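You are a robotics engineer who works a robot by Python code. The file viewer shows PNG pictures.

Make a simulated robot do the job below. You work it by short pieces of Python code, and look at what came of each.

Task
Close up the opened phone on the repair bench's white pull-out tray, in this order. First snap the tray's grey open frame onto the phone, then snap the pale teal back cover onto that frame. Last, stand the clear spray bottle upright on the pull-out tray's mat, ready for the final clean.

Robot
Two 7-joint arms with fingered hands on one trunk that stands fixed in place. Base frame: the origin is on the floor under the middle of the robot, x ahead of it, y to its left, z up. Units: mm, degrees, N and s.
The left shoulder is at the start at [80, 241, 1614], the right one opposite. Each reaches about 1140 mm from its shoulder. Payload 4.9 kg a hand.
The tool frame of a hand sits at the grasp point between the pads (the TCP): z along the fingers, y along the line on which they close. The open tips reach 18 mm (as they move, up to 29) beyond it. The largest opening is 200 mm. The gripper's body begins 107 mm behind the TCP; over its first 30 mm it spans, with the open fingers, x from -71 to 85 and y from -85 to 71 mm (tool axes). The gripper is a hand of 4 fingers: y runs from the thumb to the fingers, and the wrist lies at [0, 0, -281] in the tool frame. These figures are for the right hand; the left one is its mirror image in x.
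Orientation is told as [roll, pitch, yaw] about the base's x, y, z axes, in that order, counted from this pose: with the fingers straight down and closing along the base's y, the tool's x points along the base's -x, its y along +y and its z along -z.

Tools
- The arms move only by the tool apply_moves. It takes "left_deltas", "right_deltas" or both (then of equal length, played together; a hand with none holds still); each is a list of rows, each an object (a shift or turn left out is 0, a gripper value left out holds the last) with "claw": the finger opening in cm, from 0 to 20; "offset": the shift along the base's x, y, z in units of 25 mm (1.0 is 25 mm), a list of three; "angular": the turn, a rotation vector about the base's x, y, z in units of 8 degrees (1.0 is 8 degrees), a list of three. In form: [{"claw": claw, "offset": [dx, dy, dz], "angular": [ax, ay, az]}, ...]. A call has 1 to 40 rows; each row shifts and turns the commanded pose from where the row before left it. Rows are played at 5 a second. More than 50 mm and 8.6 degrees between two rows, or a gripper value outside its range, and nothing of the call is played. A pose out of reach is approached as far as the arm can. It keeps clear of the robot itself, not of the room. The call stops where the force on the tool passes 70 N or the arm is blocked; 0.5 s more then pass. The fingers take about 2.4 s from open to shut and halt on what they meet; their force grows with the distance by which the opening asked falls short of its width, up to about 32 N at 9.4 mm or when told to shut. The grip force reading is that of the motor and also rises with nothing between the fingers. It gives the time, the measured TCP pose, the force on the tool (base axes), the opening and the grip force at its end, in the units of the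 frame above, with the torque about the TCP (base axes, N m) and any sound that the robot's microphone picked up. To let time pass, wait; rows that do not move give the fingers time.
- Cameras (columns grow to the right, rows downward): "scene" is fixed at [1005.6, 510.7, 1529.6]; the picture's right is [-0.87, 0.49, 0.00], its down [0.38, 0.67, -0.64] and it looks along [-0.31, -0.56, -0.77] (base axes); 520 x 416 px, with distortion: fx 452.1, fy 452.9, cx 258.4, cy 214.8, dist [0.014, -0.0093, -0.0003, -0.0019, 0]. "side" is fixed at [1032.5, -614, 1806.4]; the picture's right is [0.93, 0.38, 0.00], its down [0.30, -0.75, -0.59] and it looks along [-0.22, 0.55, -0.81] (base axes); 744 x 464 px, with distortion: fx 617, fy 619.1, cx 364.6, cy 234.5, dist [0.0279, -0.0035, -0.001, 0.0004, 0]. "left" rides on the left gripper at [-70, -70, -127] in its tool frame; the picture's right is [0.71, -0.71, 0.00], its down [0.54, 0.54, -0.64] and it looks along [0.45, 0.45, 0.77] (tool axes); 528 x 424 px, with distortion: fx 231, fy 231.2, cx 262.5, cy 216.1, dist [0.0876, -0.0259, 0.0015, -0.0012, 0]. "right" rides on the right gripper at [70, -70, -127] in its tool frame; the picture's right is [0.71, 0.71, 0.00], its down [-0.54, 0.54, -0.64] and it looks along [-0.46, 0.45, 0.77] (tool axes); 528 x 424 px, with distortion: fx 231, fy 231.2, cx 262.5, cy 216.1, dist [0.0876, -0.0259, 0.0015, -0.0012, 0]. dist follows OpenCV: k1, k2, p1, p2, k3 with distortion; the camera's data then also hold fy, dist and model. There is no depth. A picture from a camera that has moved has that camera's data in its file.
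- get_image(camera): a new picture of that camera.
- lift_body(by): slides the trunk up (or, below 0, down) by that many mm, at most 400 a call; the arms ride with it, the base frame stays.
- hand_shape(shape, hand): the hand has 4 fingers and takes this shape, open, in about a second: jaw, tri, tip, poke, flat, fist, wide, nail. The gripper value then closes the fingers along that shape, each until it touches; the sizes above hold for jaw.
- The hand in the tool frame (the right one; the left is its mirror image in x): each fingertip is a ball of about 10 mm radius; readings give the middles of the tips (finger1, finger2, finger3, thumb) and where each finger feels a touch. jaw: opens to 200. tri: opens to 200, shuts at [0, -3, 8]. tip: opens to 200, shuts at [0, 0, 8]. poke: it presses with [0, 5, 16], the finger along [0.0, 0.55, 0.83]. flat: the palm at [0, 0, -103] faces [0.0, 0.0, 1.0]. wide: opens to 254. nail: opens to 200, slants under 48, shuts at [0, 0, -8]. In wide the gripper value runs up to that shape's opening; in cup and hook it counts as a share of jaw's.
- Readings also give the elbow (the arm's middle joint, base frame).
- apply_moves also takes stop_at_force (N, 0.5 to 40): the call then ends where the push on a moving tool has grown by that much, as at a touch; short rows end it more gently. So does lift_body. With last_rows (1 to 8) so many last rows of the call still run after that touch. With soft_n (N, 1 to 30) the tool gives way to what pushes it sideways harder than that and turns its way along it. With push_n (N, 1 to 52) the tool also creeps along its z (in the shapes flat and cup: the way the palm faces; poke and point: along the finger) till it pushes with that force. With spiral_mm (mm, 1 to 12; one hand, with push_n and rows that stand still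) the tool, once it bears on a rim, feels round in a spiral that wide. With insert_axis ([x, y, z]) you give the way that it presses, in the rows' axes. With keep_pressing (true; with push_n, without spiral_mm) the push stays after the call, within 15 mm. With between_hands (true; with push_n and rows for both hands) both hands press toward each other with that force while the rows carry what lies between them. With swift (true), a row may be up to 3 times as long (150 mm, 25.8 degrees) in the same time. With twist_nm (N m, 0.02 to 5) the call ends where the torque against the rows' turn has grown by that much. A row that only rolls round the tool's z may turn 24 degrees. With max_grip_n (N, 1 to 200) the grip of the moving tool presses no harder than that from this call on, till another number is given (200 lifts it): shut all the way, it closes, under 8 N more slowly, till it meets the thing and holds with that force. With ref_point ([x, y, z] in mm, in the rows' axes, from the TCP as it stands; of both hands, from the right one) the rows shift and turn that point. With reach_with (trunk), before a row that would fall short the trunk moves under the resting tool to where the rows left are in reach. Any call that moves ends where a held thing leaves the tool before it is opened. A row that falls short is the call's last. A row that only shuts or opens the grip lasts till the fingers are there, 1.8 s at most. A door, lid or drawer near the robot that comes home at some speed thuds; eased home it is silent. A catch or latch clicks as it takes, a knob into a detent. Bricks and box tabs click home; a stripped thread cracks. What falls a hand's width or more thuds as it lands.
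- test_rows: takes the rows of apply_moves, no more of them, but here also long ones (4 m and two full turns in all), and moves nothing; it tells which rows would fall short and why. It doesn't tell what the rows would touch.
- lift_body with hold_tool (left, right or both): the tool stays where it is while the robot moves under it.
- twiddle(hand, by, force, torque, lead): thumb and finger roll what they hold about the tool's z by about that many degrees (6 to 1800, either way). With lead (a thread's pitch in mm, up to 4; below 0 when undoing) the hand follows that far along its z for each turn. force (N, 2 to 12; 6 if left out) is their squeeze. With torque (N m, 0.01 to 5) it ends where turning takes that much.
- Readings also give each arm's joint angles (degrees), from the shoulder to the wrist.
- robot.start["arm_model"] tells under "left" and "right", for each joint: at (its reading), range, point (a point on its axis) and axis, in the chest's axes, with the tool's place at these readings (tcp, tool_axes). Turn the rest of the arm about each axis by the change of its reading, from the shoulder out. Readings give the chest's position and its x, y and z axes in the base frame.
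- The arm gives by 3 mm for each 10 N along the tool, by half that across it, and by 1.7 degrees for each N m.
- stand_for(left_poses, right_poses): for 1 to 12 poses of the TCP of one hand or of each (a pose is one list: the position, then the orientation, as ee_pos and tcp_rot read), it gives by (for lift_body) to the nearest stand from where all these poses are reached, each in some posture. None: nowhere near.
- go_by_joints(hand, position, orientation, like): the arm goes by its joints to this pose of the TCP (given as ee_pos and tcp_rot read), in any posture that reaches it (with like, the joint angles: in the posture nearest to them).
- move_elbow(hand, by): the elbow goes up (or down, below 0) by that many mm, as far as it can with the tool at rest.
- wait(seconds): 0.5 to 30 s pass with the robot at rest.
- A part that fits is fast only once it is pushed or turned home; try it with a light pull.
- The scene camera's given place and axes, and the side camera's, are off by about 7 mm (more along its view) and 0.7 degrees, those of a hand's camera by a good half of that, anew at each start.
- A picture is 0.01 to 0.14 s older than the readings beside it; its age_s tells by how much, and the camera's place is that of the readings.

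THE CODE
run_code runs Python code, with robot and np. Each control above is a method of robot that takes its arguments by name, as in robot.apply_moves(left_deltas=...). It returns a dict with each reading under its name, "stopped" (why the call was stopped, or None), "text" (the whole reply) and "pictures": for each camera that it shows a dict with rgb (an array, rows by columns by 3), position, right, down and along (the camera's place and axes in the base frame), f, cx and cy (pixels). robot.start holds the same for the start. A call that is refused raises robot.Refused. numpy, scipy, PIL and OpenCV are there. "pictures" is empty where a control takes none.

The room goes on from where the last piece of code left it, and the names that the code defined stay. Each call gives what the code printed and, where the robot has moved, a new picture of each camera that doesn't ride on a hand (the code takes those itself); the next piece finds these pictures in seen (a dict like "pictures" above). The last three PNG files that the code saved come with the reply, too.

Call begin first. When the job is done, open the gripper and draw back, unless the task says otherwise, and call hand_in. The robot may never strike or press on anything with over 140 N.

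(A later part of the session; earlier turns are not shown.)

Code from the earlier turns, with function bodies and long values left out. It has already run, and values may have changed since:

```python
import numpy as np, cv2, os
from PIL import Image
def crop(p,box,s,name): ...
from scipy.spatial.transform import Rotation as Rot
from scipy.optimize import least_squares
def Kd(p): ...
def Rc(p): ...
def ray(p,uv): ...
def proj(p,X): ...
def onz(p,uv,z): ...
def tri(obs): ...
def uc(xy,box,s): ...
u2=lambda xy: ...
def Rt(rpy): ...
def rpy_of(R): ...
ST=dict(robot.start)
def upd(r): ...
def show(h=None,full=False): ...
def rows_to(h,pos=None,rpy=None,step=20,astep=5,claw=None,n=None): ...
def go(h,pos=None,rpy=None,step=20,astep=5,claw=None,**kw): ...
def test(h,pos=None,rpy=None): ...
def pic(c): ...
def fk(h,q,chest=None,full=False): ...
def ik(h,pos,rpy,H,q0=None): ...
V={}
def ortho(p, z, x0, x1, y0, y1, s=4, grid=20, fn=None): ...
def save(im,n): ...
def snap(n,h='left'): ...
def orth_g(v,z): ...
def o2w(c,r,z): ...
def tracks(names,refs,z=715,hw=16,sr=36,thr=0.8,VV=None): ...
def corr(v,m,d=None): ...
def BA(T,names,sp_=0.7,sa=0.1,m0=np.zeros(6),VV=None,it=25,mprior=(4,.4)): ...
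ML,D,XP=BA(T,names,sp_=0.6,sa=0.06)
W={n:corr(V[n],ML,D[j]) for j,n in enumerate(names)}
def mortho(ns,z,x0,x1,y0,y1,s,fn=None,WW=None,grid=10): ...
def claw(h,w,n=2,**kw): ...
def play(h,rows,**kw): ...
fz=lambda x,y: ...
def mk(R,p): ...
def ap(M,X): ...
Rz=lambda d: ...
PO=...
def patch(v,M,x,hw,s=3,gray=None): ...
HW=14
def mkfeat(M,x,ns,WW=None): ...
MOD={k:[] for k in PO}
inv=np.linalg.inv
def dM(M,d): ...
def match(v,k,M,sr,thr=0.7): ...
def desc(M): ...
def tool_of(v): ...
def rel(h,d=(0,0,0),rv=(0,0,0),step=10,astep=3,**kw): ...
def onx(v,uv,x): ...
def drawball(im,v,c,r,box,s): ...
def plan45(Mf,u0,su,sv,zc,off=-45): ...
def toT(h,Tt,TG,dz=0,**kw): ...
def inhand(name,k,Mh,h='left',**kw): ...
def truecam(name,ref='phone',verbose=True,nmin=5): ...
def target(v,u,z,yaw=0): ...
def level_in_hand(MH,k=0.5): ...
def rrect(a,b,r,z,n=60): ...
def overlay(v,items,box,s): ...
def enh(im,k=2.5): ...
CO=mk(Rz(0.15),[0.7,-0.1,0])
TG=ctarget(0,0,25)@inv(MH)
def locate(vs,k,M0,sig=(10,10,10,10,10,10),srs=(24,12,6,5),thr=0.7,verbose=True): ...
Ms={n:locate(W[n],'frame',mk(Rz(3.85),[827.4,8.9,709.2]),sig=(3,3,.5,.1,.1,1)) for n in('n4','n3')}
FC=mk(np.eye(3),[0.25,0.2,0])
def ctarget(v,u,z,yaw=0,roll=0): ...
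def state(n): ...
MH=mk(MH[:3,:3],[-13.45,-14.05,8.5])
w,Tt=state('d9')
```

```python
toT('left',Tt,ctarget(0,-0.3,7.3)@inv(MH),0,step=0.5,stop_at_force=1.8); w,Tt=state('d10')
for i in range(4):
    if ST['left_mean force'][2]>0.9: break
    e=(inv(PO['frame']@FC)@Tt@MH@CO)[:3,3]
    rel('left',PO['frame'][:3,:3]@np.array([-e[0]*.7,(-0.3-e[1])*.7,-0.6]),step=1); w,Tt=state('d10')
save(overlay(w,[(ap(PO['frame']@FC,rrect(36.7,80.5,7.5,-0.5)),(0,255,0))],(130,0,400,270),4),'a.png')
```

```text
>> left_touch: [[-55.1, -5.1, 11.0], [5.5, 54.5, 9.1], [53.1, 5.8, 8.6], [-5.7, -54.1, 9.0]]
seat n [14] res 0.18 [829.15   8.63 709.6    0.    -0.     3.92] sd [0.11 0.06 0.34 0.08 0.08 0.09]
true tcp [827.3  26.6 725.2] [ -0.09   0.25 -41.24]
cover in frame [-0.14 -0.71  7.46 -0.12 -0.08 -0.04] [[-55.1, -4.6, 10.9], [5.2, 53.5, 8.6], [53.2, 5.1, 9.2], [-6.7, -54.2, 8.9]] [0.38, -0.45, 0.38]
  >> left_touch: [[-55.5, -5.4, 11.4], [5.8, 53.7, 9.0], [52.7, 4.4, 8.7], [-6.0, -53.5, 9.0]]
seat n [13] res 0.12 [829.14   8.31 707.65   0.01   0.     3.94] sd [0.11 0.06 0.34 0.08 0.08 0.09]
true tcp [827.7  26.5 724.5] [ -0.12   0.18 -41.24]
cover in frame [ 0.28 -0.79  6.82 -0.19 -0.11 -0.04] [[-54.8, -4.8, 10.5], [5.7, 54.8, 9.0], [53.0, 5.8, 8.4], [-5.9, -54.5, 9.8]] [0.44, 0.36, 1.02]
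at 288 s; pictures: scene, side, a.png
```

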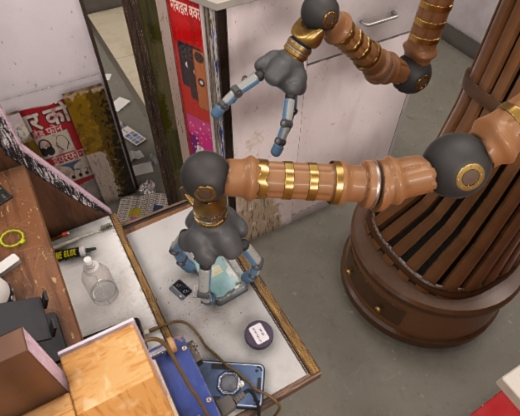

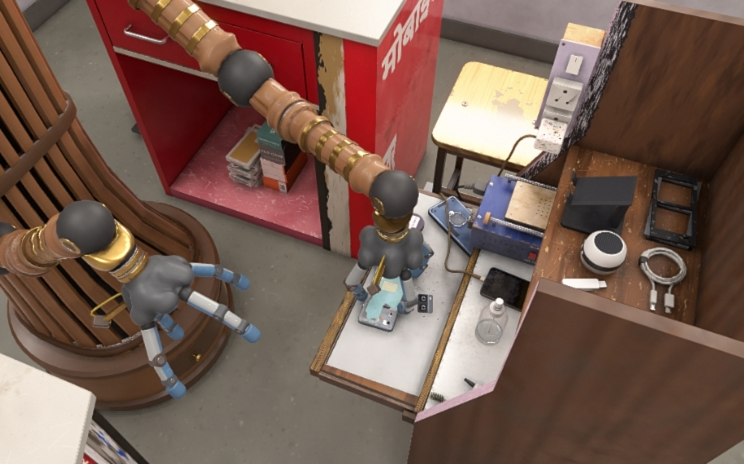

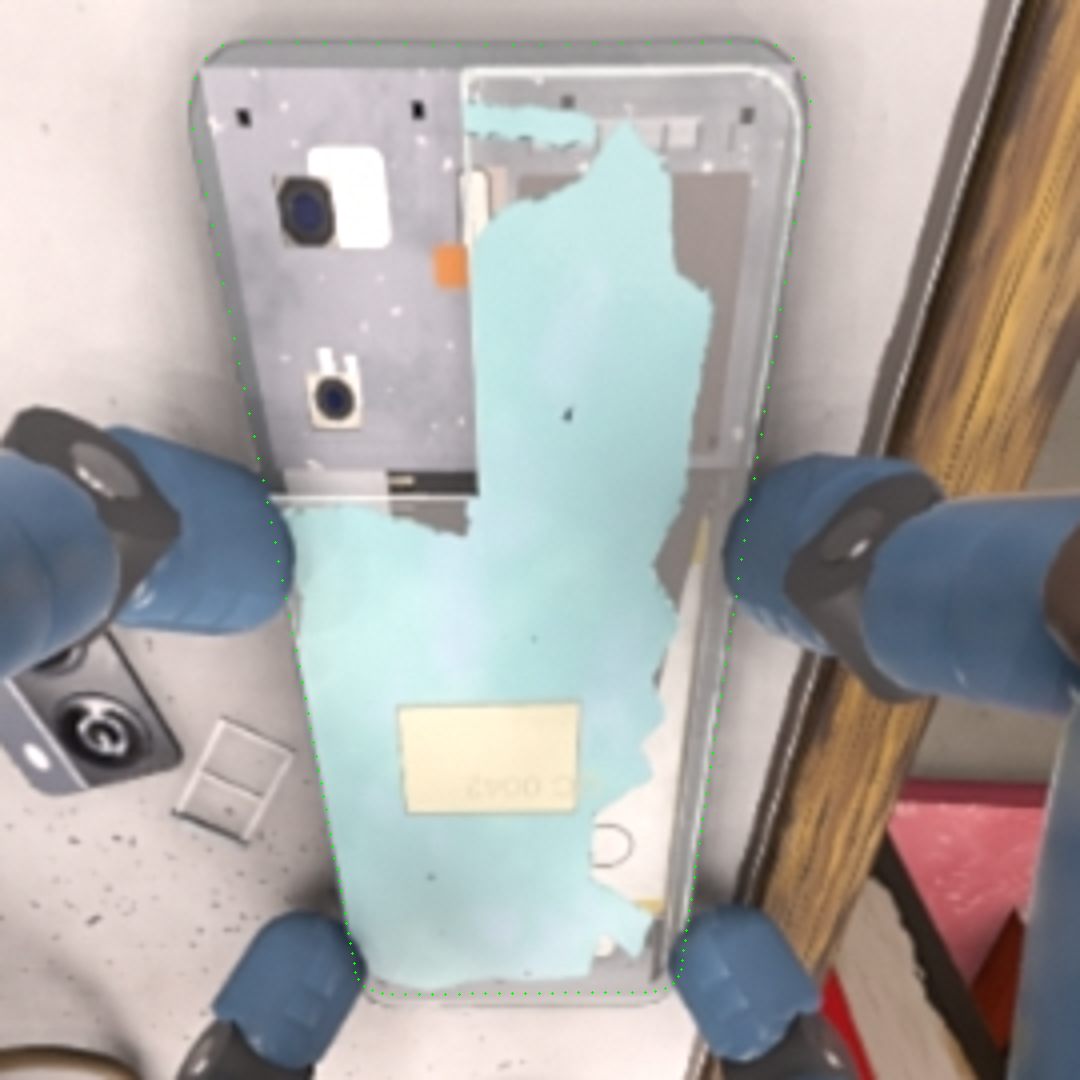

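```python
r=play('left',[{'claw':10.8},{},{},{}]); snap('d11'); w,Tt=truecam('d11','seat')
Mcov=locate(w,'cover',ctarget(0,0,1),sig=(3,3,1,.2,.2,2),srs=(18,12,6,5)); print('cover in frame',desc(inv(PO['frame']@FC)@Mcov@CO))
save(overlay(w,[(ap(PO['frame']@FC,rrect(36.7,80.5,7.5,-0.5)),(0,255,0))],(130,0,400,270),4),'a.png')
```

```text
seat n [13] res 0.19 [829.24   8.3  707.72   0.01   0.     3.89] sd [0.13 0.06 0.36 0.08 0.08 0.09]
true tcp [827.5  26.6 724.1] [ -0.14   0.3  -41.22]
cover n [7] res 0.16 [828.31   8.42 709.51  -0.02  -0.05   3.62] sd [0.08 0.21 0.39 0.19 0.19 0.13]
cover in frame [ 0.12  0.54  0.31 -0.02 -0.05 -0.08]
at 290 s; pictures: scene, side, a.png
```

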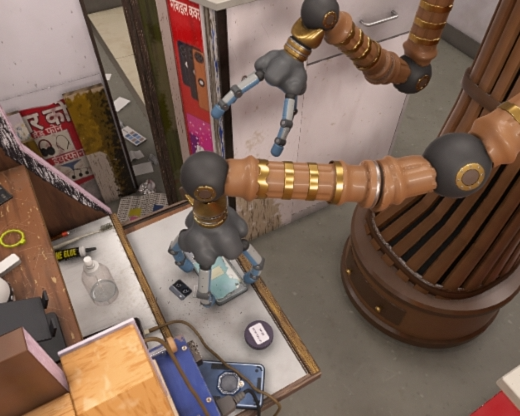

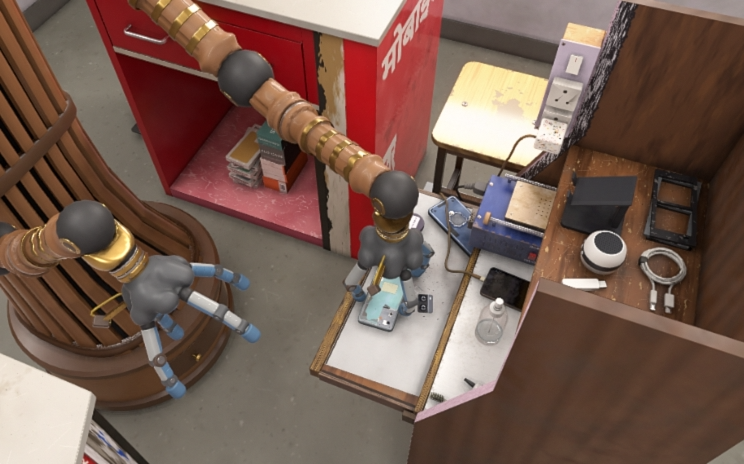

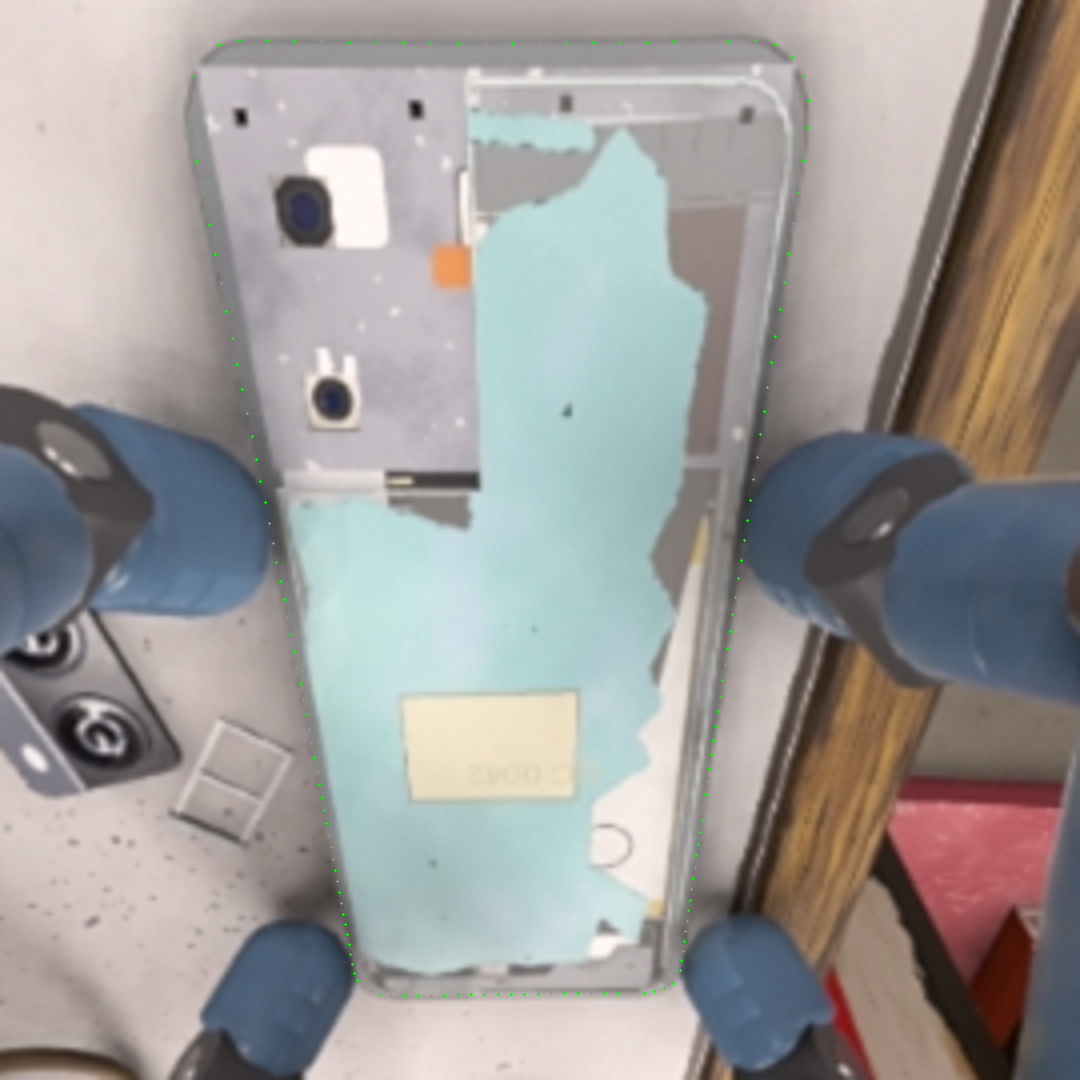

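```python
rel('left',[0,0,14],step=3); claw('left',66,n=3); snap('e1'); w,Tt=truecam('e1','seat')
TG=plan45(PO['frame']@FC,6,0,0,710.2+11.5)
toT('left',Tt,TG,2.5,step=1.5,stop_at_force=3)
r=play('left',[{'offset':[0,0,-0.5/25]}]*20,stop_at_force=6); snap('e2'); w,Tt=truecam('e2','seat'); show('left'); print(ST['left_mean force'],ST.get('left_touch'))
crop(V['e2'],(130,0,400,270),4,'a.png')
```

```text
seat n [15] res 0.19 [828.98   8.9  708.21   0.01  -0.     3.92] sd [0.12 0.06 0.37 0.08 0.08 0.09]
true tcp [827.3  26.7 737.9] [ -0.19   0.35 -41.24]
  >> left_touch: [-, -, -, [-1.9, -44.7, 18.9]]
  >> heard: snap
STOPPED stopped in row 12 (left hand): the force on the tool changed by as much as was asked; the commanded pose now lies on the row's line, as far along as the tool got
seat n [16] res 0.15 [829.34   8.02 708.3    0.     0.     3.94] sd [0.09 0.06 0.29 0.08 0.08 0.07]
true tcp [829.   13.8 729.9] [  0.3    0.1  -41.24]
left pos [829.7, 14.7, 729.9] rot [0.3, 0.0, -41.2] F [-0.8, -0.2, 1.3] M [-0.06, 0.07, 0.01] w 66.0 gf 0.1 elb [448.1, 193.2, 1006.1] q [-4.0, 51.7, -32.1, 50.0, 24.3, -96.2, 76.9]
t 299.1 stopped None chest [4.4, -0.6, 1253.6]
[-0.2, 0.21, 1.55] [None, None, None, [-2.1, -45.7, 19.2]]
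at 299 s; pictures: scene, side, a.png
```

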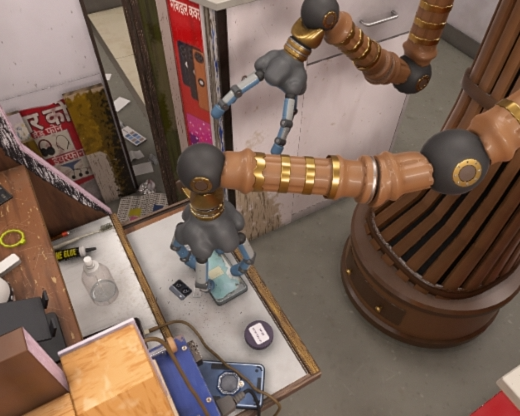

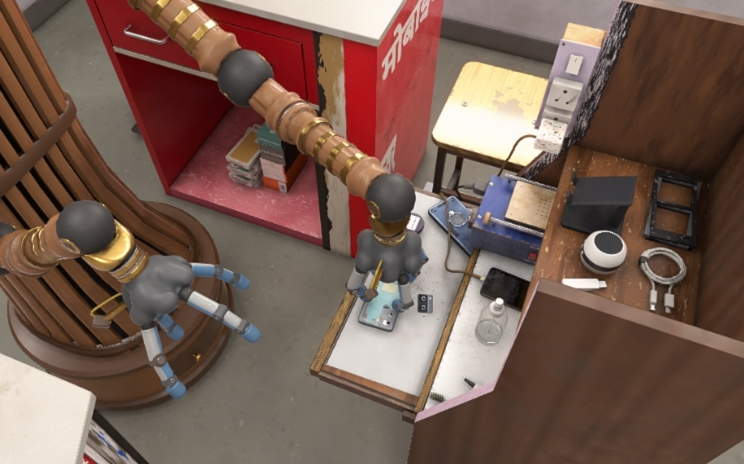

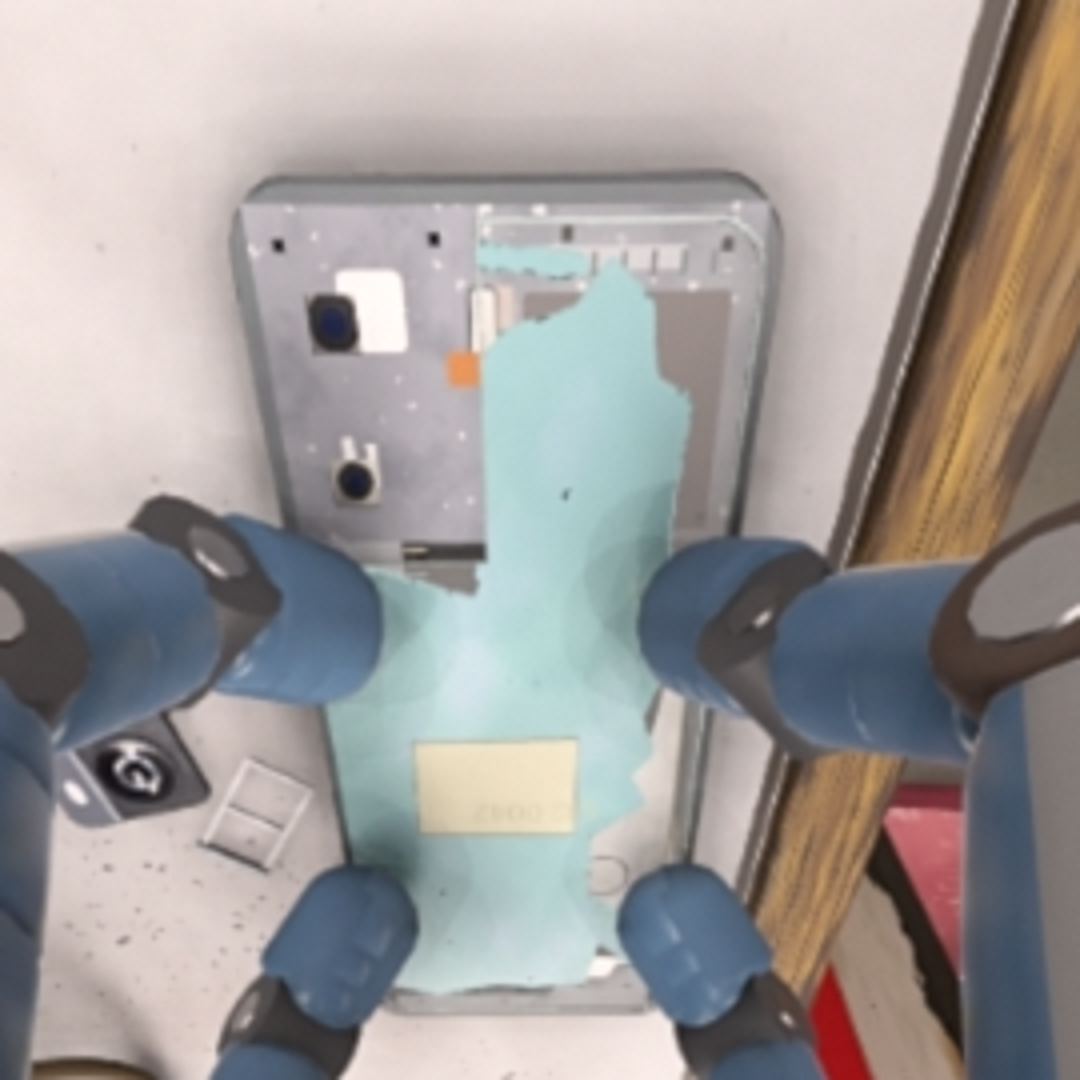

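```python
r=play('left',[{'offset':[0,0,-0.5/25]}]*24,stop_at_force=16)
rel('left',[0,0,10],step=2); rel('left',[0,0,25]); claw('left',160); snap('e3'); w,Tt=truecam('e3','seat')
Mcov=locate(w,'cover',Mcov,sig=(3,3,1,.2,.2,2),srs=(12,6,5)); print('cover in frame',desc(inv(PO['frame']@FC)@Mcov@CO))
crop(V['e3'],(130,0,400,270),4,'a.png')
Ry=lambda d:Rot.from_euler('y',d,degrees=True).as_matrix()
go('left',[820,10,820],[0,0,-90]); go('left',[850,-20,830],rpy_of(Ry(-25)@Rt([0,0,-135]))); snap('b1'); show('left')
go('left',[850,40,850],rpy_of(Rz(-20)@Ry(-25)@Rt([0,0,-135]))); snap('b2')
go('left',[850,-70,850],rpy_of(Rz(15)@Ry(-25)@Rt([0,0,-135]))); snap('b3'); show('left')
crop(V['b1'],(100,100,430,370),4,'b.png')
save(np.hstack([np.array(Image.fromarray(V[n]['rgb']).crop((160,130,360,370)).resize((800,960),Image.BICUBIC)) for n in('b2','b3')]),'c.png')
```

```text
>> left_touch: [[-38.8, -1.0, 19.4], [2.8, 38.6, 18.8], [39.2, 1.8, 18.5], [-0.3, -44.1, 19.0]]
STOPPED stopped in row 19 (left hand): the force on the tool changed by as much as was asked; the commanded pose now lies on the row's line, as far along as the tool got
seat n [17] res 0.12 [829.7    8.63 707.94   0.     0.     3.85] sd [0.1  0.07 0.37 0.08 0.08 0.08]
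true tcp [828.6  13.7 762.8] [  0.44   0.09 -41.24]
cover n [7] res 0.09 [828.73   8.81 709.42   0.01  -0.09   3.59] sd [0.09 0.27 0.52 0.19 0.19 0.15]
cover in frame [ 0.56  0.9   0.22  0.01 -0.09 -0.11]
left pos [849.4, -21.3, 830.4] rot [17.8, 17.1, -132.8] F [-0.4, -0.4, -0.1] M [0.03, 0.0, 0.0] w 155.3 gf 0.0 elb [444.5, 267.9, 996.3] q [9.5, 51.4, -56.3, 78.5, 24.6, -90.5, 0.8]
t 317.3 stopped None chest [5.2, -0.2, 1254.3]
left pos [851.1, -71.1, 849.6] rot [18.0, 17.5, -117.6] F [0.6, 0.1, -0.5] M [0.0, 0.04, -0.02] w 155.3 gf 0.1 elb [461.4, 204.0, 1021.4] q [-0.9, 55.5, -52.8, 70.4, 20.0, -95.4, 17.4]
t 321.5 stopped None chest [4.2, -0.9, 1254.2]
at 321 s; pictures: scene, side, a.png, b.png, c.png
```

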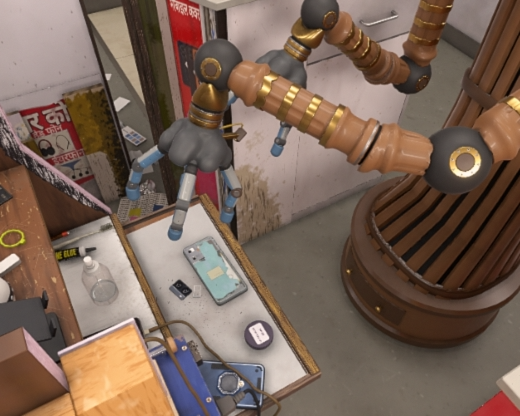

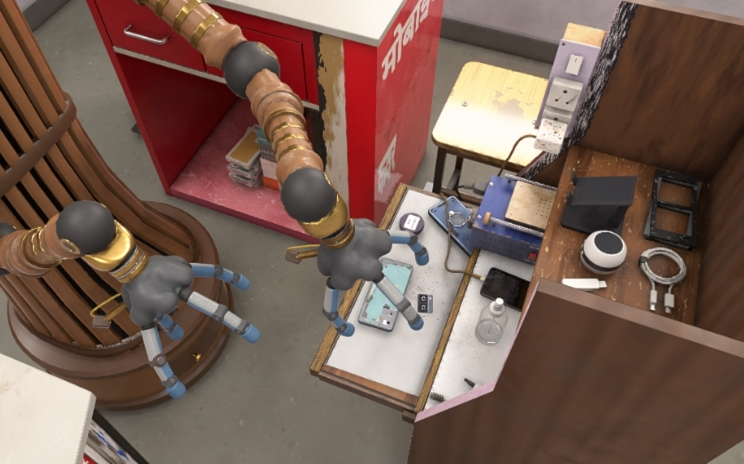

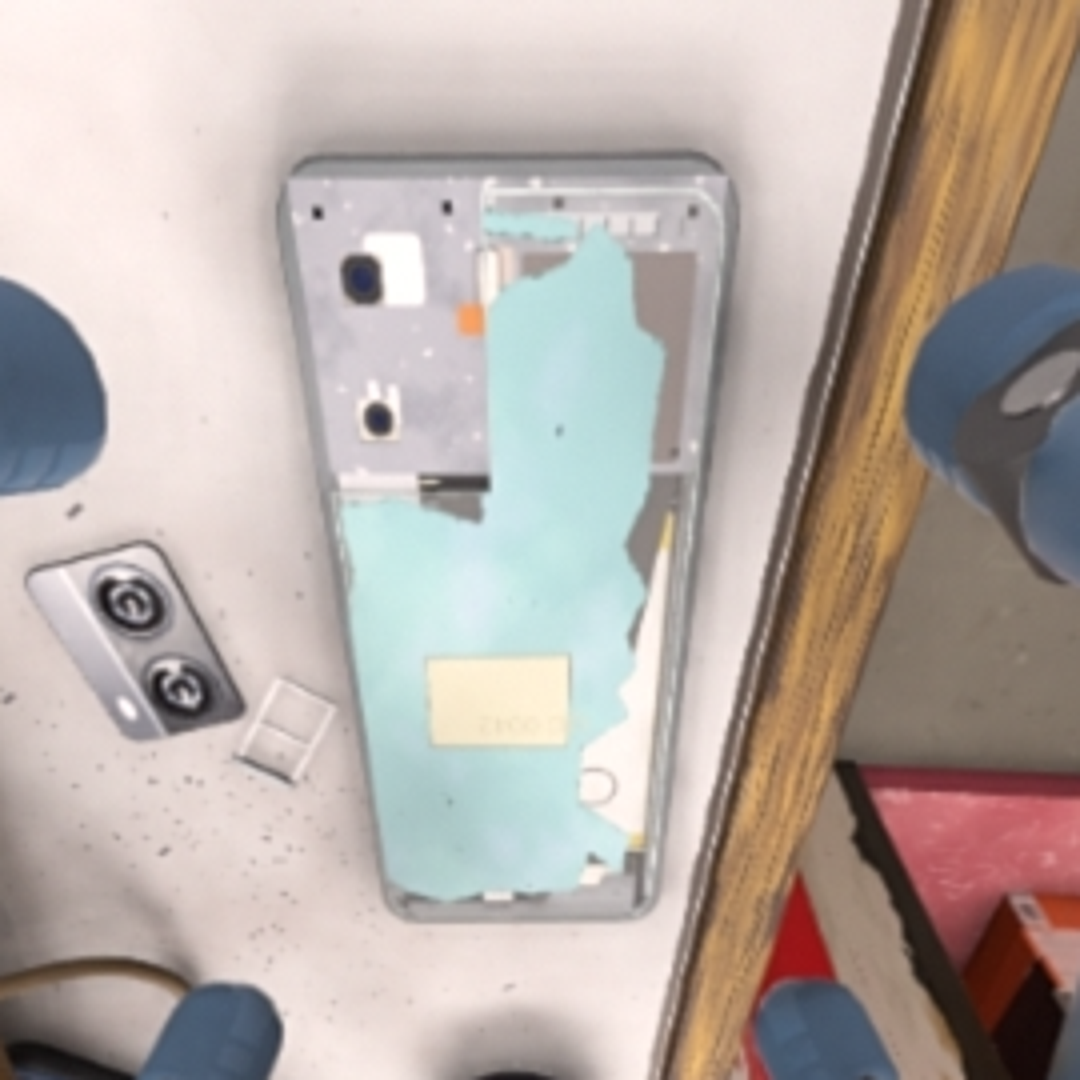

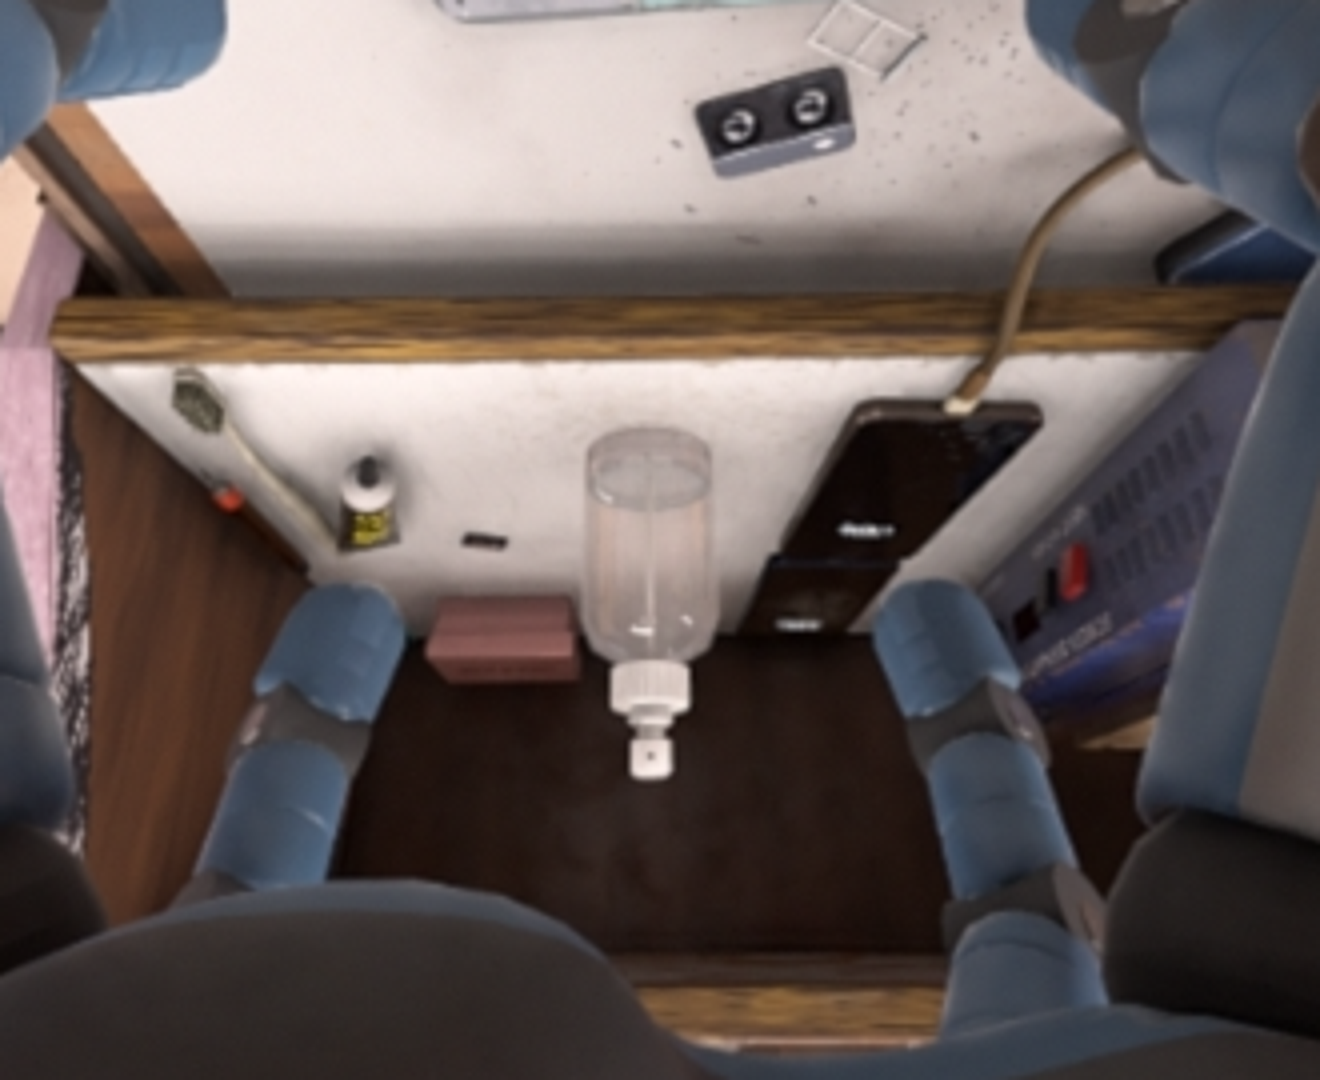

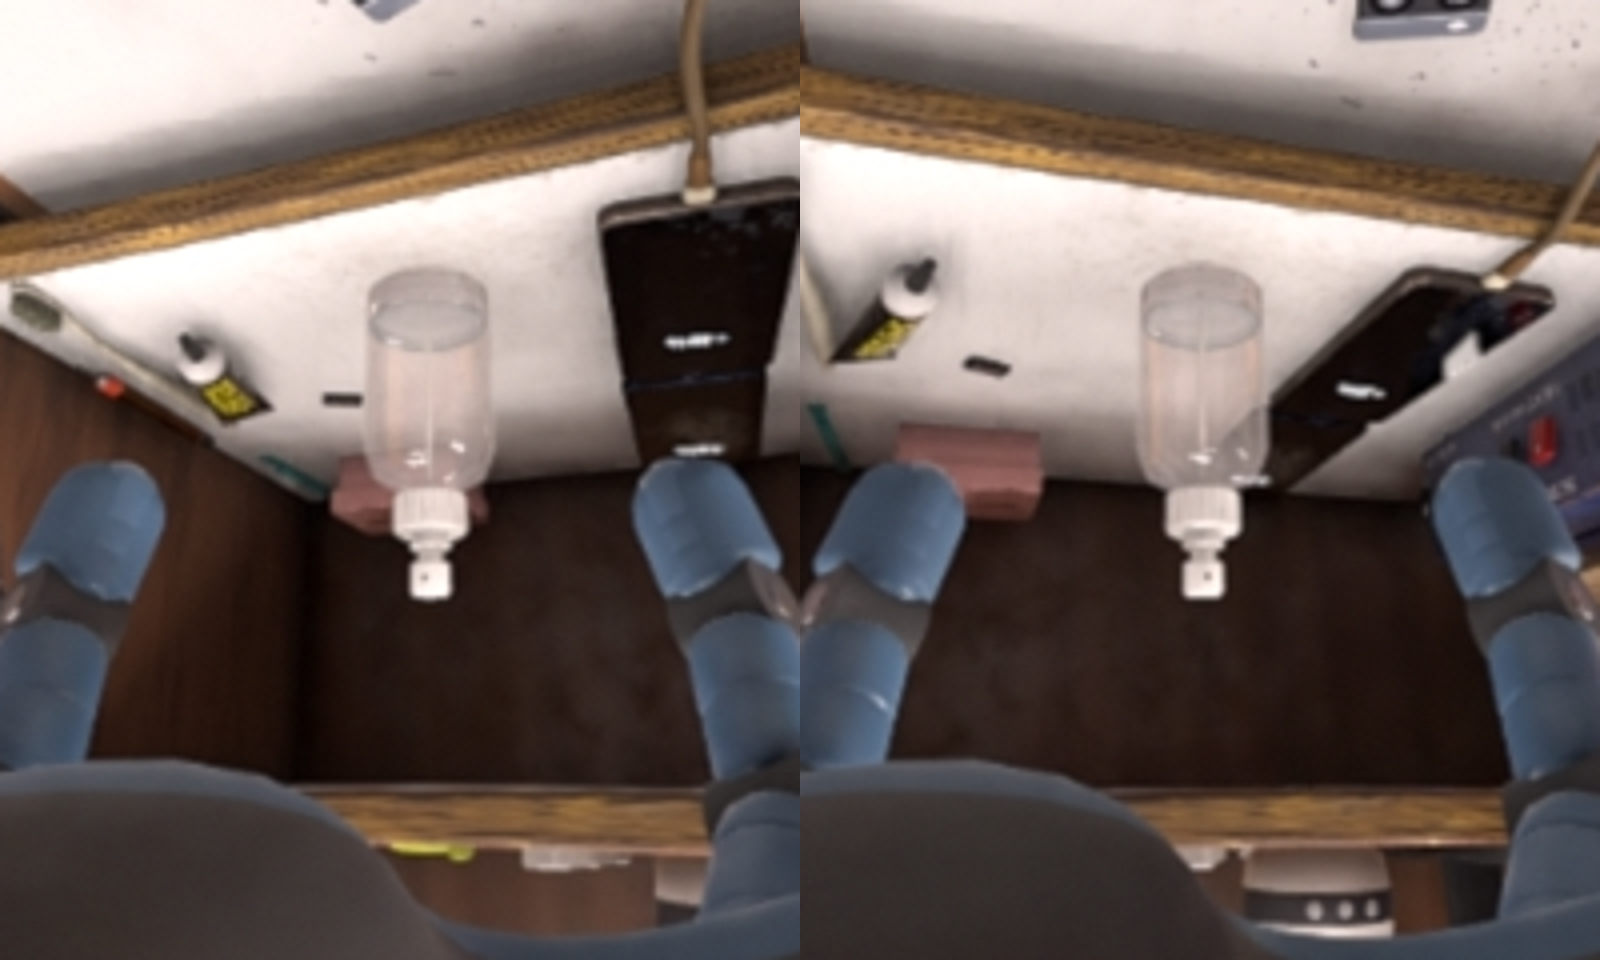

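```python
for n in('b1','b2','b3'): W[n]=corr(V[n],ML)
B1=lambda p:(W['b1'],uc(p,(100,100),4));B2=lambda p:(W['b2'],uc(p,(160,130),4));B3=lambda p:(W['b3'],uc((p[0]-800,p[1]),(160,130),4));B0=lambda p:(W['l10'],uc(p,(60,60),4))
top,e=tri([B1((651,773)),B2((431,594)),B3((1203,594)),B0((709,963))]);print('top',top,e)
liq,e=tri([B1((650,478)),B2((428,324)),B3((1201,321)),B0((720,705))]);print('liquid',liq,e)
print('plug',tri([B1((961,404)),B2((700,194)),B3((1495,282))]))
print('phone corner',tri([B1((862,405)),B2((602,213)),B3((1410,271))]))
print('small black',tri([B1((485,541)),B3((987,366)),B0((588,748))]))
print('glue tip',tri([B1((368,462)),B2((188,340)),B3((928,265))]))
print('red switch',tri([B1((1073,572)),B3((1542,440))]))
def onX(o,x): 
    a,r=ray(*o);return a+r*(x-a[0])/r[0]
for nm,p,q in(('body',(583,590),(720,590)),('body low',(587,460),(712,460)),('collar',(610,690),(691,690)),('head',(630,757),(673,757))):
    a,b=onX(B1(p),top[0]),onX(B1(q),top[0]);print(nm,a,b,np.linalg.norm(a-b))
print('base front',onX(B1((650,428)),top[0]-21),'shoulder',onX(B1((590,632)),top[0]))
for x in(1070,1085): print('upper shelf',onX(B1((800,987)),x),onX(B1((800,1038)),x))
for x in(955,962): print('shelf edge',onX(B1((650,295)),x),onX(B1((650,335)),x))
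for h,Hs in(('left',(1254,1150,1050)),('right',(1254,1150,1050))):
  for H in Hs:
    for pit in(-45,-55,-70):
        for yw in ((-15,) if h=='left' else (13,)):
            Rg=Rz(yw)@Ry(pit)@Rt([0,0,0]); q,e,el=ik(h,np.array([top[0],top[1],800]),rpy_of(Rg),H,q0=[-15,50,0,50,0,-60,90] if h=='left' else [-15,50,0,50,0,-60,-90]);print(h,H,pit,q,round(e,1),el)
```

```text
top [1047.9  -20.   863. ] [0.8459356332791699, 0.7111678046564086, 0.9968563655467875, 0.6481647333936764]
liquid [1048.5  -20.2  750.7] [2.0975004165569513, 1.7434626096174468, 1.5240569582619874, 1.0631352572990793]
plug (array([1005.7,   93.6,  740.9]), [1.6540637948604964, 0.5838853267948776, 1.2089204433023109])
phone corner (array([1012.1,   59.5,  737. ]), [1.4846492540010487, 0.5905712921406359, 1.0000714887134285])
small black (array([1151. , -104.8,  737.1]), [1.0593375280173147, 0.3939469677403465, 0.6738395736946877])
glue tip (array([1036.6, -130.2,  746.8]), [0.7992540389537319, 0.43952540460379785, 0.37470959703085766])
red switch (array([1089.8,  161. ,  775.6]), [0.3477407107868237, 0.3477407107866462])
body [1047.9  -45.2  795.8] [1047.9    7.3  796.3] 52.52960318939961
body low [1047.9  -45.1  740.5] [1047.9    6.2  741. ] 51.23778600280443
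collar [1047.9  -34.3  833.7] [1047.9   -4.8  833.9] 29.539521708382757
head [1047.9  -26.9  856.9] [1047.9  -11.7  857. ] 15.170137905796553
base front [1026.9  -19.1  737. ] shoulder [1047.9  -42.2  812.2]
upper shelf [1070.    30.1  926.9] [1070.    28.9  940.9]
upper shelf [1085.    32.   927.7] [1085.    30.8  942.4]
shelf edge [955.  -18.4 726.1] [955.  -18.4 741.5]
shelf edge [962.  -18.4 721. ] [962.  -18.5 736.8]
left 1254 -45 [-15.1  55.   -0.   36.3  -0.  -46.2  90.1] 0.0 [ 456.7  139.1 1031.1]
left 1254 -55 [-15.1  47.6   0.   45.3  -0.1 -37.7  90.2] 0.0 [425.6 147.5 982.6]
left 1254 -70 [-15.2  41.4   0.1  47.6  -0.2 -18.9  90.2] 0.0 [395.2 155.5 945.6]
left 1150 -45 [-15.1  56.   -0.   48.8  -0.  -59.7  90.1] 0.0 [460.4 138.2 933.9]
left 1150 -55 [-15.1  48.9   0.   57.2  -0.1 -51.   90.1] 0.0 [431.5 145.9 886.8]
left 1150 -70 [-15.1  41.5   0.   61.8  -0.1 -33.2  90.2] 0.0 [395.8 155.5 842.1]
left 1050 -45 [-15.1  60.7   0.   53.6  -0.  -69.2  90.1] 0.0 [476.2 133.9 866.8]
left 1050 -55 [-15.1  53.3  -0.   62.9  -0.  -61.2  90.1] 0.0 [450.4 140.9 816. ]
left 1050 -70 [-15.1  45.    0.   69.5  -0.1 -44.4  90.1] 0.0 [413.6 150.8 762.9]
right 1254 -45 [-13.   52.4   0.5  41.2  -0.2 -48.6 -90.4] 0.0 [ 450.1 -156.1 1013.6]
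right 1254 -55 [-13.1  45.5   0.5  49.   -0.  -39.5 -90.6] 0.0 [ 419.2 -162.9  969.7]
right 1254 -70 [-12.9  39.4   0.3  51.1   0.5 -20.4 -90.8] 0.0 [ 387.9 -170.6  934.3]
right 1150 -45 [-13.1  54.2   0.5  52.4  -0.2 -61.5 -90.4] 0.0 [ 456.8 -154.1  921.1]
right 1150 -55 [-13.2  47.3   0.6  60.2  -0.1 -52.5 -90.5] 0.0 [ 427.4 -160.5  876.6]
right 1150 -70 [-13.1  40.    0.6  64.5   0.2 -34.4 -90.7] 0.0 [ 390.6 -169.   833.3]
right 1050 -45 [-13.1  59.1   0.5  56.9  -0.3 -70.9 -90.4] 0.0 [ 474.6 -149.9  855.2]
right 1050 -55 [-13.2  52.    0.6  65.6  -0.2 -62.6 -90.5] 0.0 [ 448.  -155.5  806.6]
right 1050 -70 [-13.2  43.7   0.7  72.    0.1 -45.6 -90.7] 0.0 [ 410.  -164.1  754.9]
at 321 s; pictures: none, as the robot has not moved
```

```python
BC=np.array([1048.,-20,777])
def bR(pit,yw=-15): return Rz(yw)@Ry(pit)@Rt([0,0,-135])
for H in(1150,1100,1060):
    for pit in(-32,-35,-38):
        R=bR(pit);out=[]
        for p in(BC,BC+[0,0,20],np.array([880,-118,740.]),np.array([900,0,860.])):
            q,e,el=ik('left',p-8*R[:,2],rpy_of(R),H,q0=[-15,55,0,40,0,-70,-45]);out.append(f'{q[3]:.0f}/{q[5]:.0f} e{e:.1f} {el}')
        print(H,pit,out)
```

```text
1150 -32 ['24/-62 e0.0 [ 499.7  127.5 1035.8]', '27/-65 e0.0 [ 499.5  127.6 1035.1]', '72/-83 e0.0 [383.1 100.6 849.5]', '82/-97 e0.0 [421.2 140.  875.6]']
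1150 -35 ['33/-63 e0.0 [487.7 130.8 996.1]', '35/-65 e0.0 [488.7 130.5 999.1]', '75/-81 e0.0 [372.9 105.1 837.7]', '85/-95 e0.0 [411.7 142.8 863.3]']
1150 -38 ['40/-63 e0.0 [477.1 133.7 968.9]', '41/-65 e0.0 [478.7 133.2 972.8]', '77/-78 e0.0 [362.7 109.5 826.6]', '87/-92 e0.0 [401.9 145.7 851.4]']
1100 -32 ['30/-68 e0.0 [500.7 127.3 989.7]', '31/-70 e0.0 [502.  126.9 995.3]', '75/-88 e0.0 [395.4  94.9 815.3]', '83/-102 e0.0 [438.4 134.9 850.6]']
1100 -35 ['38/-69 e0.0 [491.2 129.9 956.3]', '39/-71 e0.0 [493.2 129.3 962.7]', '77/-86 e0.0 [385.8  99.2 802.9]', '85/-99 e0.0 [429.8 137.4 837.7]']
1100 -38 ['43/-68 e0.0 [482.  132.4 930.8]', '44/-70 e0.0 [484.5 131.7 937.4]', '80/-84 e0.0 [376.1 103.5 791.3]', '88/-97 e0.0 [420.8 140.1 825.2]']
1060 -32 ['32/-72 e0.0 [503.6 126.5 962.4]', '32/-74 e0.0 [505.4 126.  971. ]', '76/-92 e0.0 [406.4  89.8 790.6]', '82/-105 e0.0 [452.  130.8 833.3]']
1060 -35 ['39/-72 e0.0 [495.5 128.7 930.3]', '40/-74 e0.0 [497.9 128.1 938.9]', '79/-90 e0.0 [397.3  93.8 777.8]', '85/-103 e0.0 [444.2 133.1 819.9]']
1060 -38 ['45/-72 e0.0 [487.3 130.9 905. ]', '46/-73 e0.0 [490.2 130.1 913.5]', '81/-88 e0.0 [388.   98.  765.7]', '88/-100 e0.0 [436.  135.5 806.9]']
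at 321 s; pictures: none, as the robot has not moved
```

```python
RB=bR(-33); DB=Rz(-15)@np.array([1.,0,0]); BC=np.array([1048.,-20,779]); TB=BC-8*RB[:,2]
go('left',TB-150*DB+[0,0,45],rpy_of(RB)); claw('left',98); show()
r=upd(robot.lift_body(by=-130,hold_tool='left')); show()
go('left',TB-100*DB+[0,0,20],rpy_of(RB),step=10); snap('b4'); show('left')
def bottle_pts(c,z0=737):
    th=np.linspace(0,2*np.pi,24);P_=[]
    for z,r in((0,25.7),(62,25.7),(89,14.7),(103,14.7),(126,7.5)):
        P_.append(np.c_[c[0]+r*np.cos(th),c[1]+r*np.sin(th),np.full(24,z0+z)])
    return np.vstack(P_)
save(overlay(corr(V['b4'],ML),[(bottle_pts(BC),(255,0,0))],(100,100,430,370),4),'a.png')
```

```text
left pos [899.1, 21.3, 830.6] rot [24.7, 22.6, -144.4] F [-0.1, 0.8, 0.9] M [0.01, 0.0, -0.01] w 98.9 gf 0.0 elb [429.1, 317.2, 984.7] q [17.5, 50.0, -58.1, 79.4, 27.3, -76.8, -17.0]
right pos [590.5, -248.6, 825.2] rot [0.3, -35.1, -0.1] F [-0.4, 0.3, 0.2] M [0.0, 0.02, -0.01] w 200.1 gf 0.0 elb [95.9, -240.5, 806.2] q [2.3, -3.3, -0.9, 136.3, 0.8, -97.7, -90.9]
t 325.1 stopped None chest [5.2, -0.4, 1253.8]
left pos [899.0, 21.5, 830.9] rot [24.7, 22.6, -144.4] F [0.3, 0.8, 0.2] M [0.04, 0.01, 0.01] w 98.6 gf 0.0 elb [467.4, 323.2, 911.3] q [16.8, 58.4, -54.6, 84.6, 33.3, -87.8, -15.3]
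right pos [591.7, -247.9, 696.6] rot [0.3, -35.1, -0.1] F [0.4, 0.1, 0.4] M [-0.01, 0.01, 0.0] w 200.1 gf 0.1 elb [96.3, -239.5, 677.6] q [3.0, -3.2, -1.7, 136.3, 0.8, -97.8, -90.9]
t 327.7 stopped None chest [4.8, -0.4, 1124.0]
left pos [946.7, 6.8, 805.0] rot [24.9, 22.5, -145.4] F [-0.1, -0.5, -0.3] M [-0.02, 0.0, 0.01] w 98.6 gf 0.1 elb [478.3, 293.1, 925.4] q [12.2, 60.8, -53.4, 72.1, 33.9, -80.1, -19.5]
t 329.8 stopped None chest [5.0, -0.5, 1124.0]
at 330 s; pictures: scene, side, a.png
```

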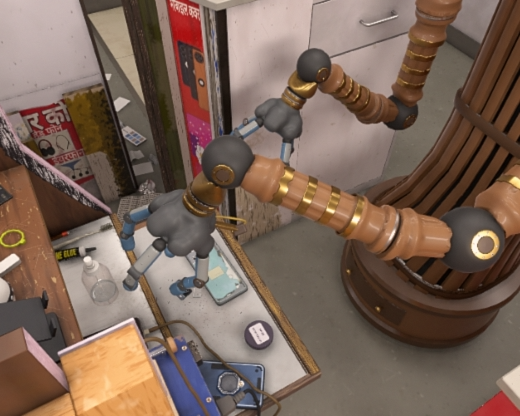

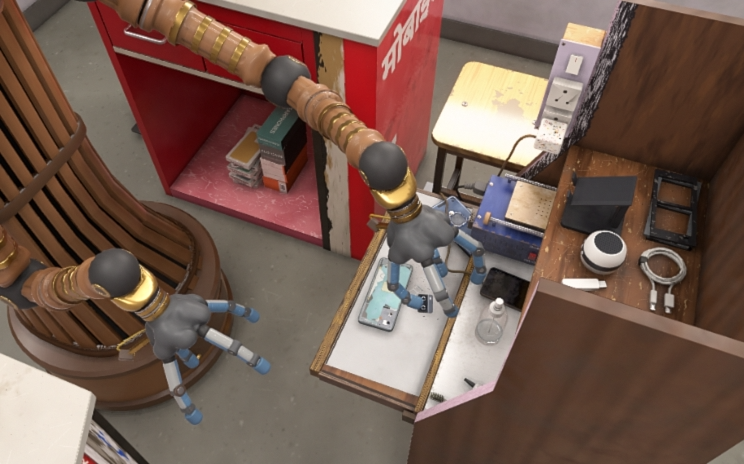

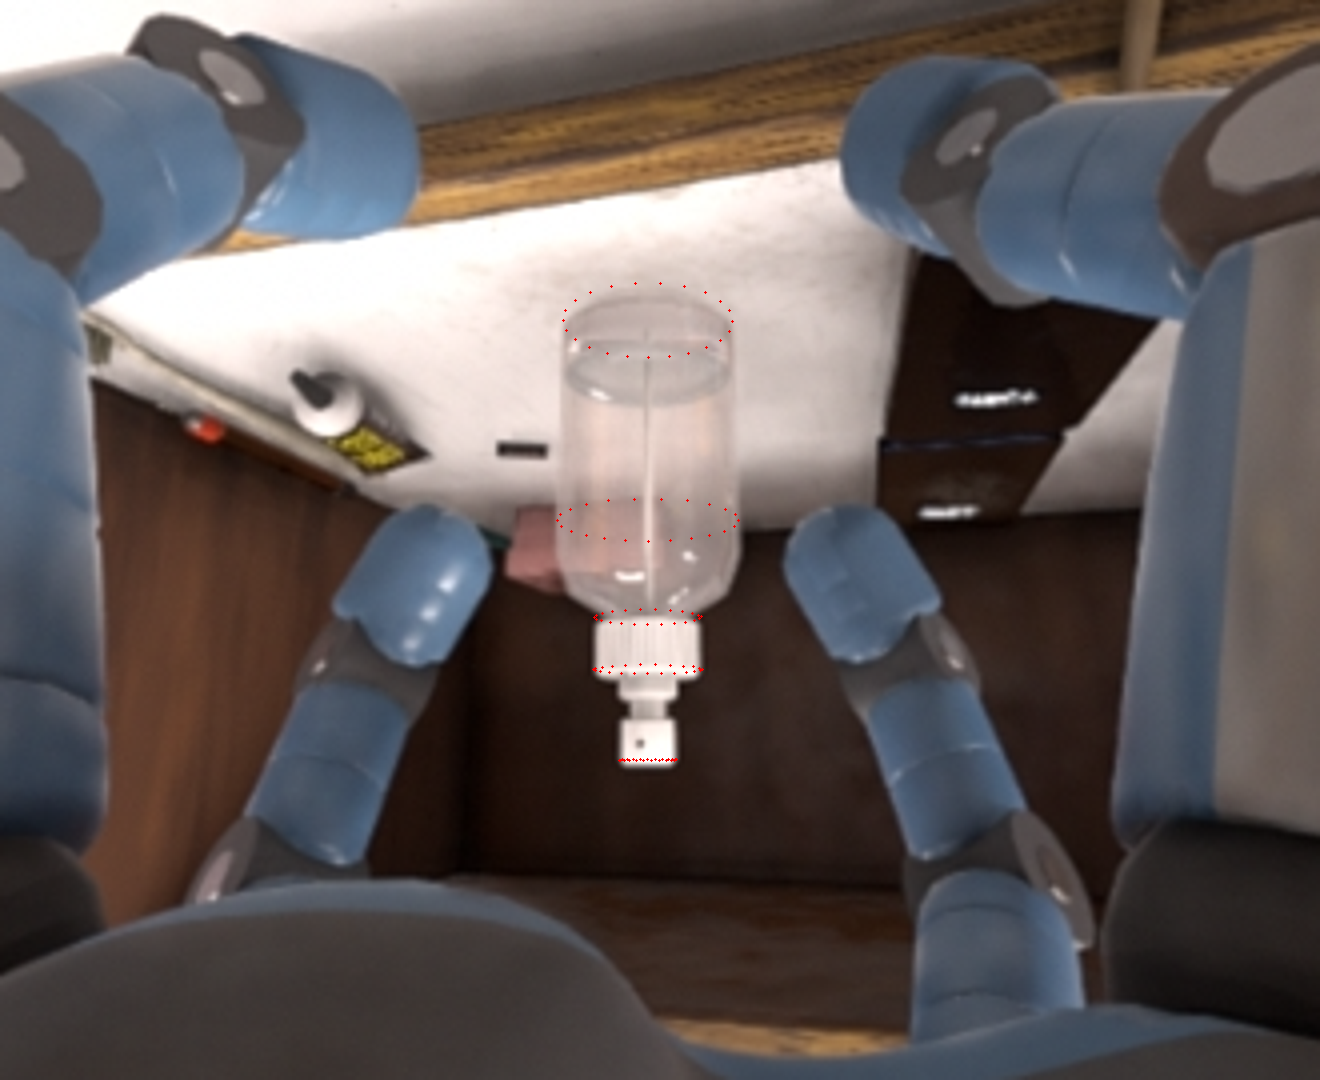

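```python
BC=np.array([1048.,-20,781]); TB=BC-8*RB[:,2]
test('left',TB,rpy_of(RB))
go('left',TB-45*DB+[0,0,14],rpy_of(RB),step=6,stop_at_force=3); show('left')
go('left',TB+[0,0,6],rpy_of(RB),step=4,stop_at_force=2.5); snap('b5'); show('left')
save(overlay(corr(V['b5'],ML),[(bottle_pts(BC,738),(255,0,0))],(100,100,430,400),3),'a.png')
```

```text
every row is in reach
left fingertips at the last pose, as now bent (base frame): [[1003.0, -52.0, 758.0], [1071.0, -70.0, 804.0], [1092.0, 10.0, 804.0], [1025.0, 29.0, 759.0]]
left pos [999.5, -7.7, 802.0] rot [24.5, 22.7, -145.2] F [-0.4, -0.4, 0.0] M [-0.03, 0.03, 0.02] w 98.6 gf 0.1 elb [502.4, 246.2, 968.5] q [5.3, 66.3, -51.2, 55.5, 35.3, -73.1, -23.7]
t 332.5 stopped None chest [5.1, -0.8, 1124.0]
left pos [1044.5, -18.9, 793.7] rot [24.5, 22.7, -144.7] F [0.1, -0.3, -0.8] M [-0.01, 0.03, -0.01] w 98.6 gf 0.0 elb [513.4, 189.4, 1017.9] q [-3.0, 72.8, -48.6, 33.9, 37.9, -63.9, -30.3]
t 336.5 stopped None chest [5.3, -0.9, 1124.0]
at 337 s; pictures: scene, side, a.png
```

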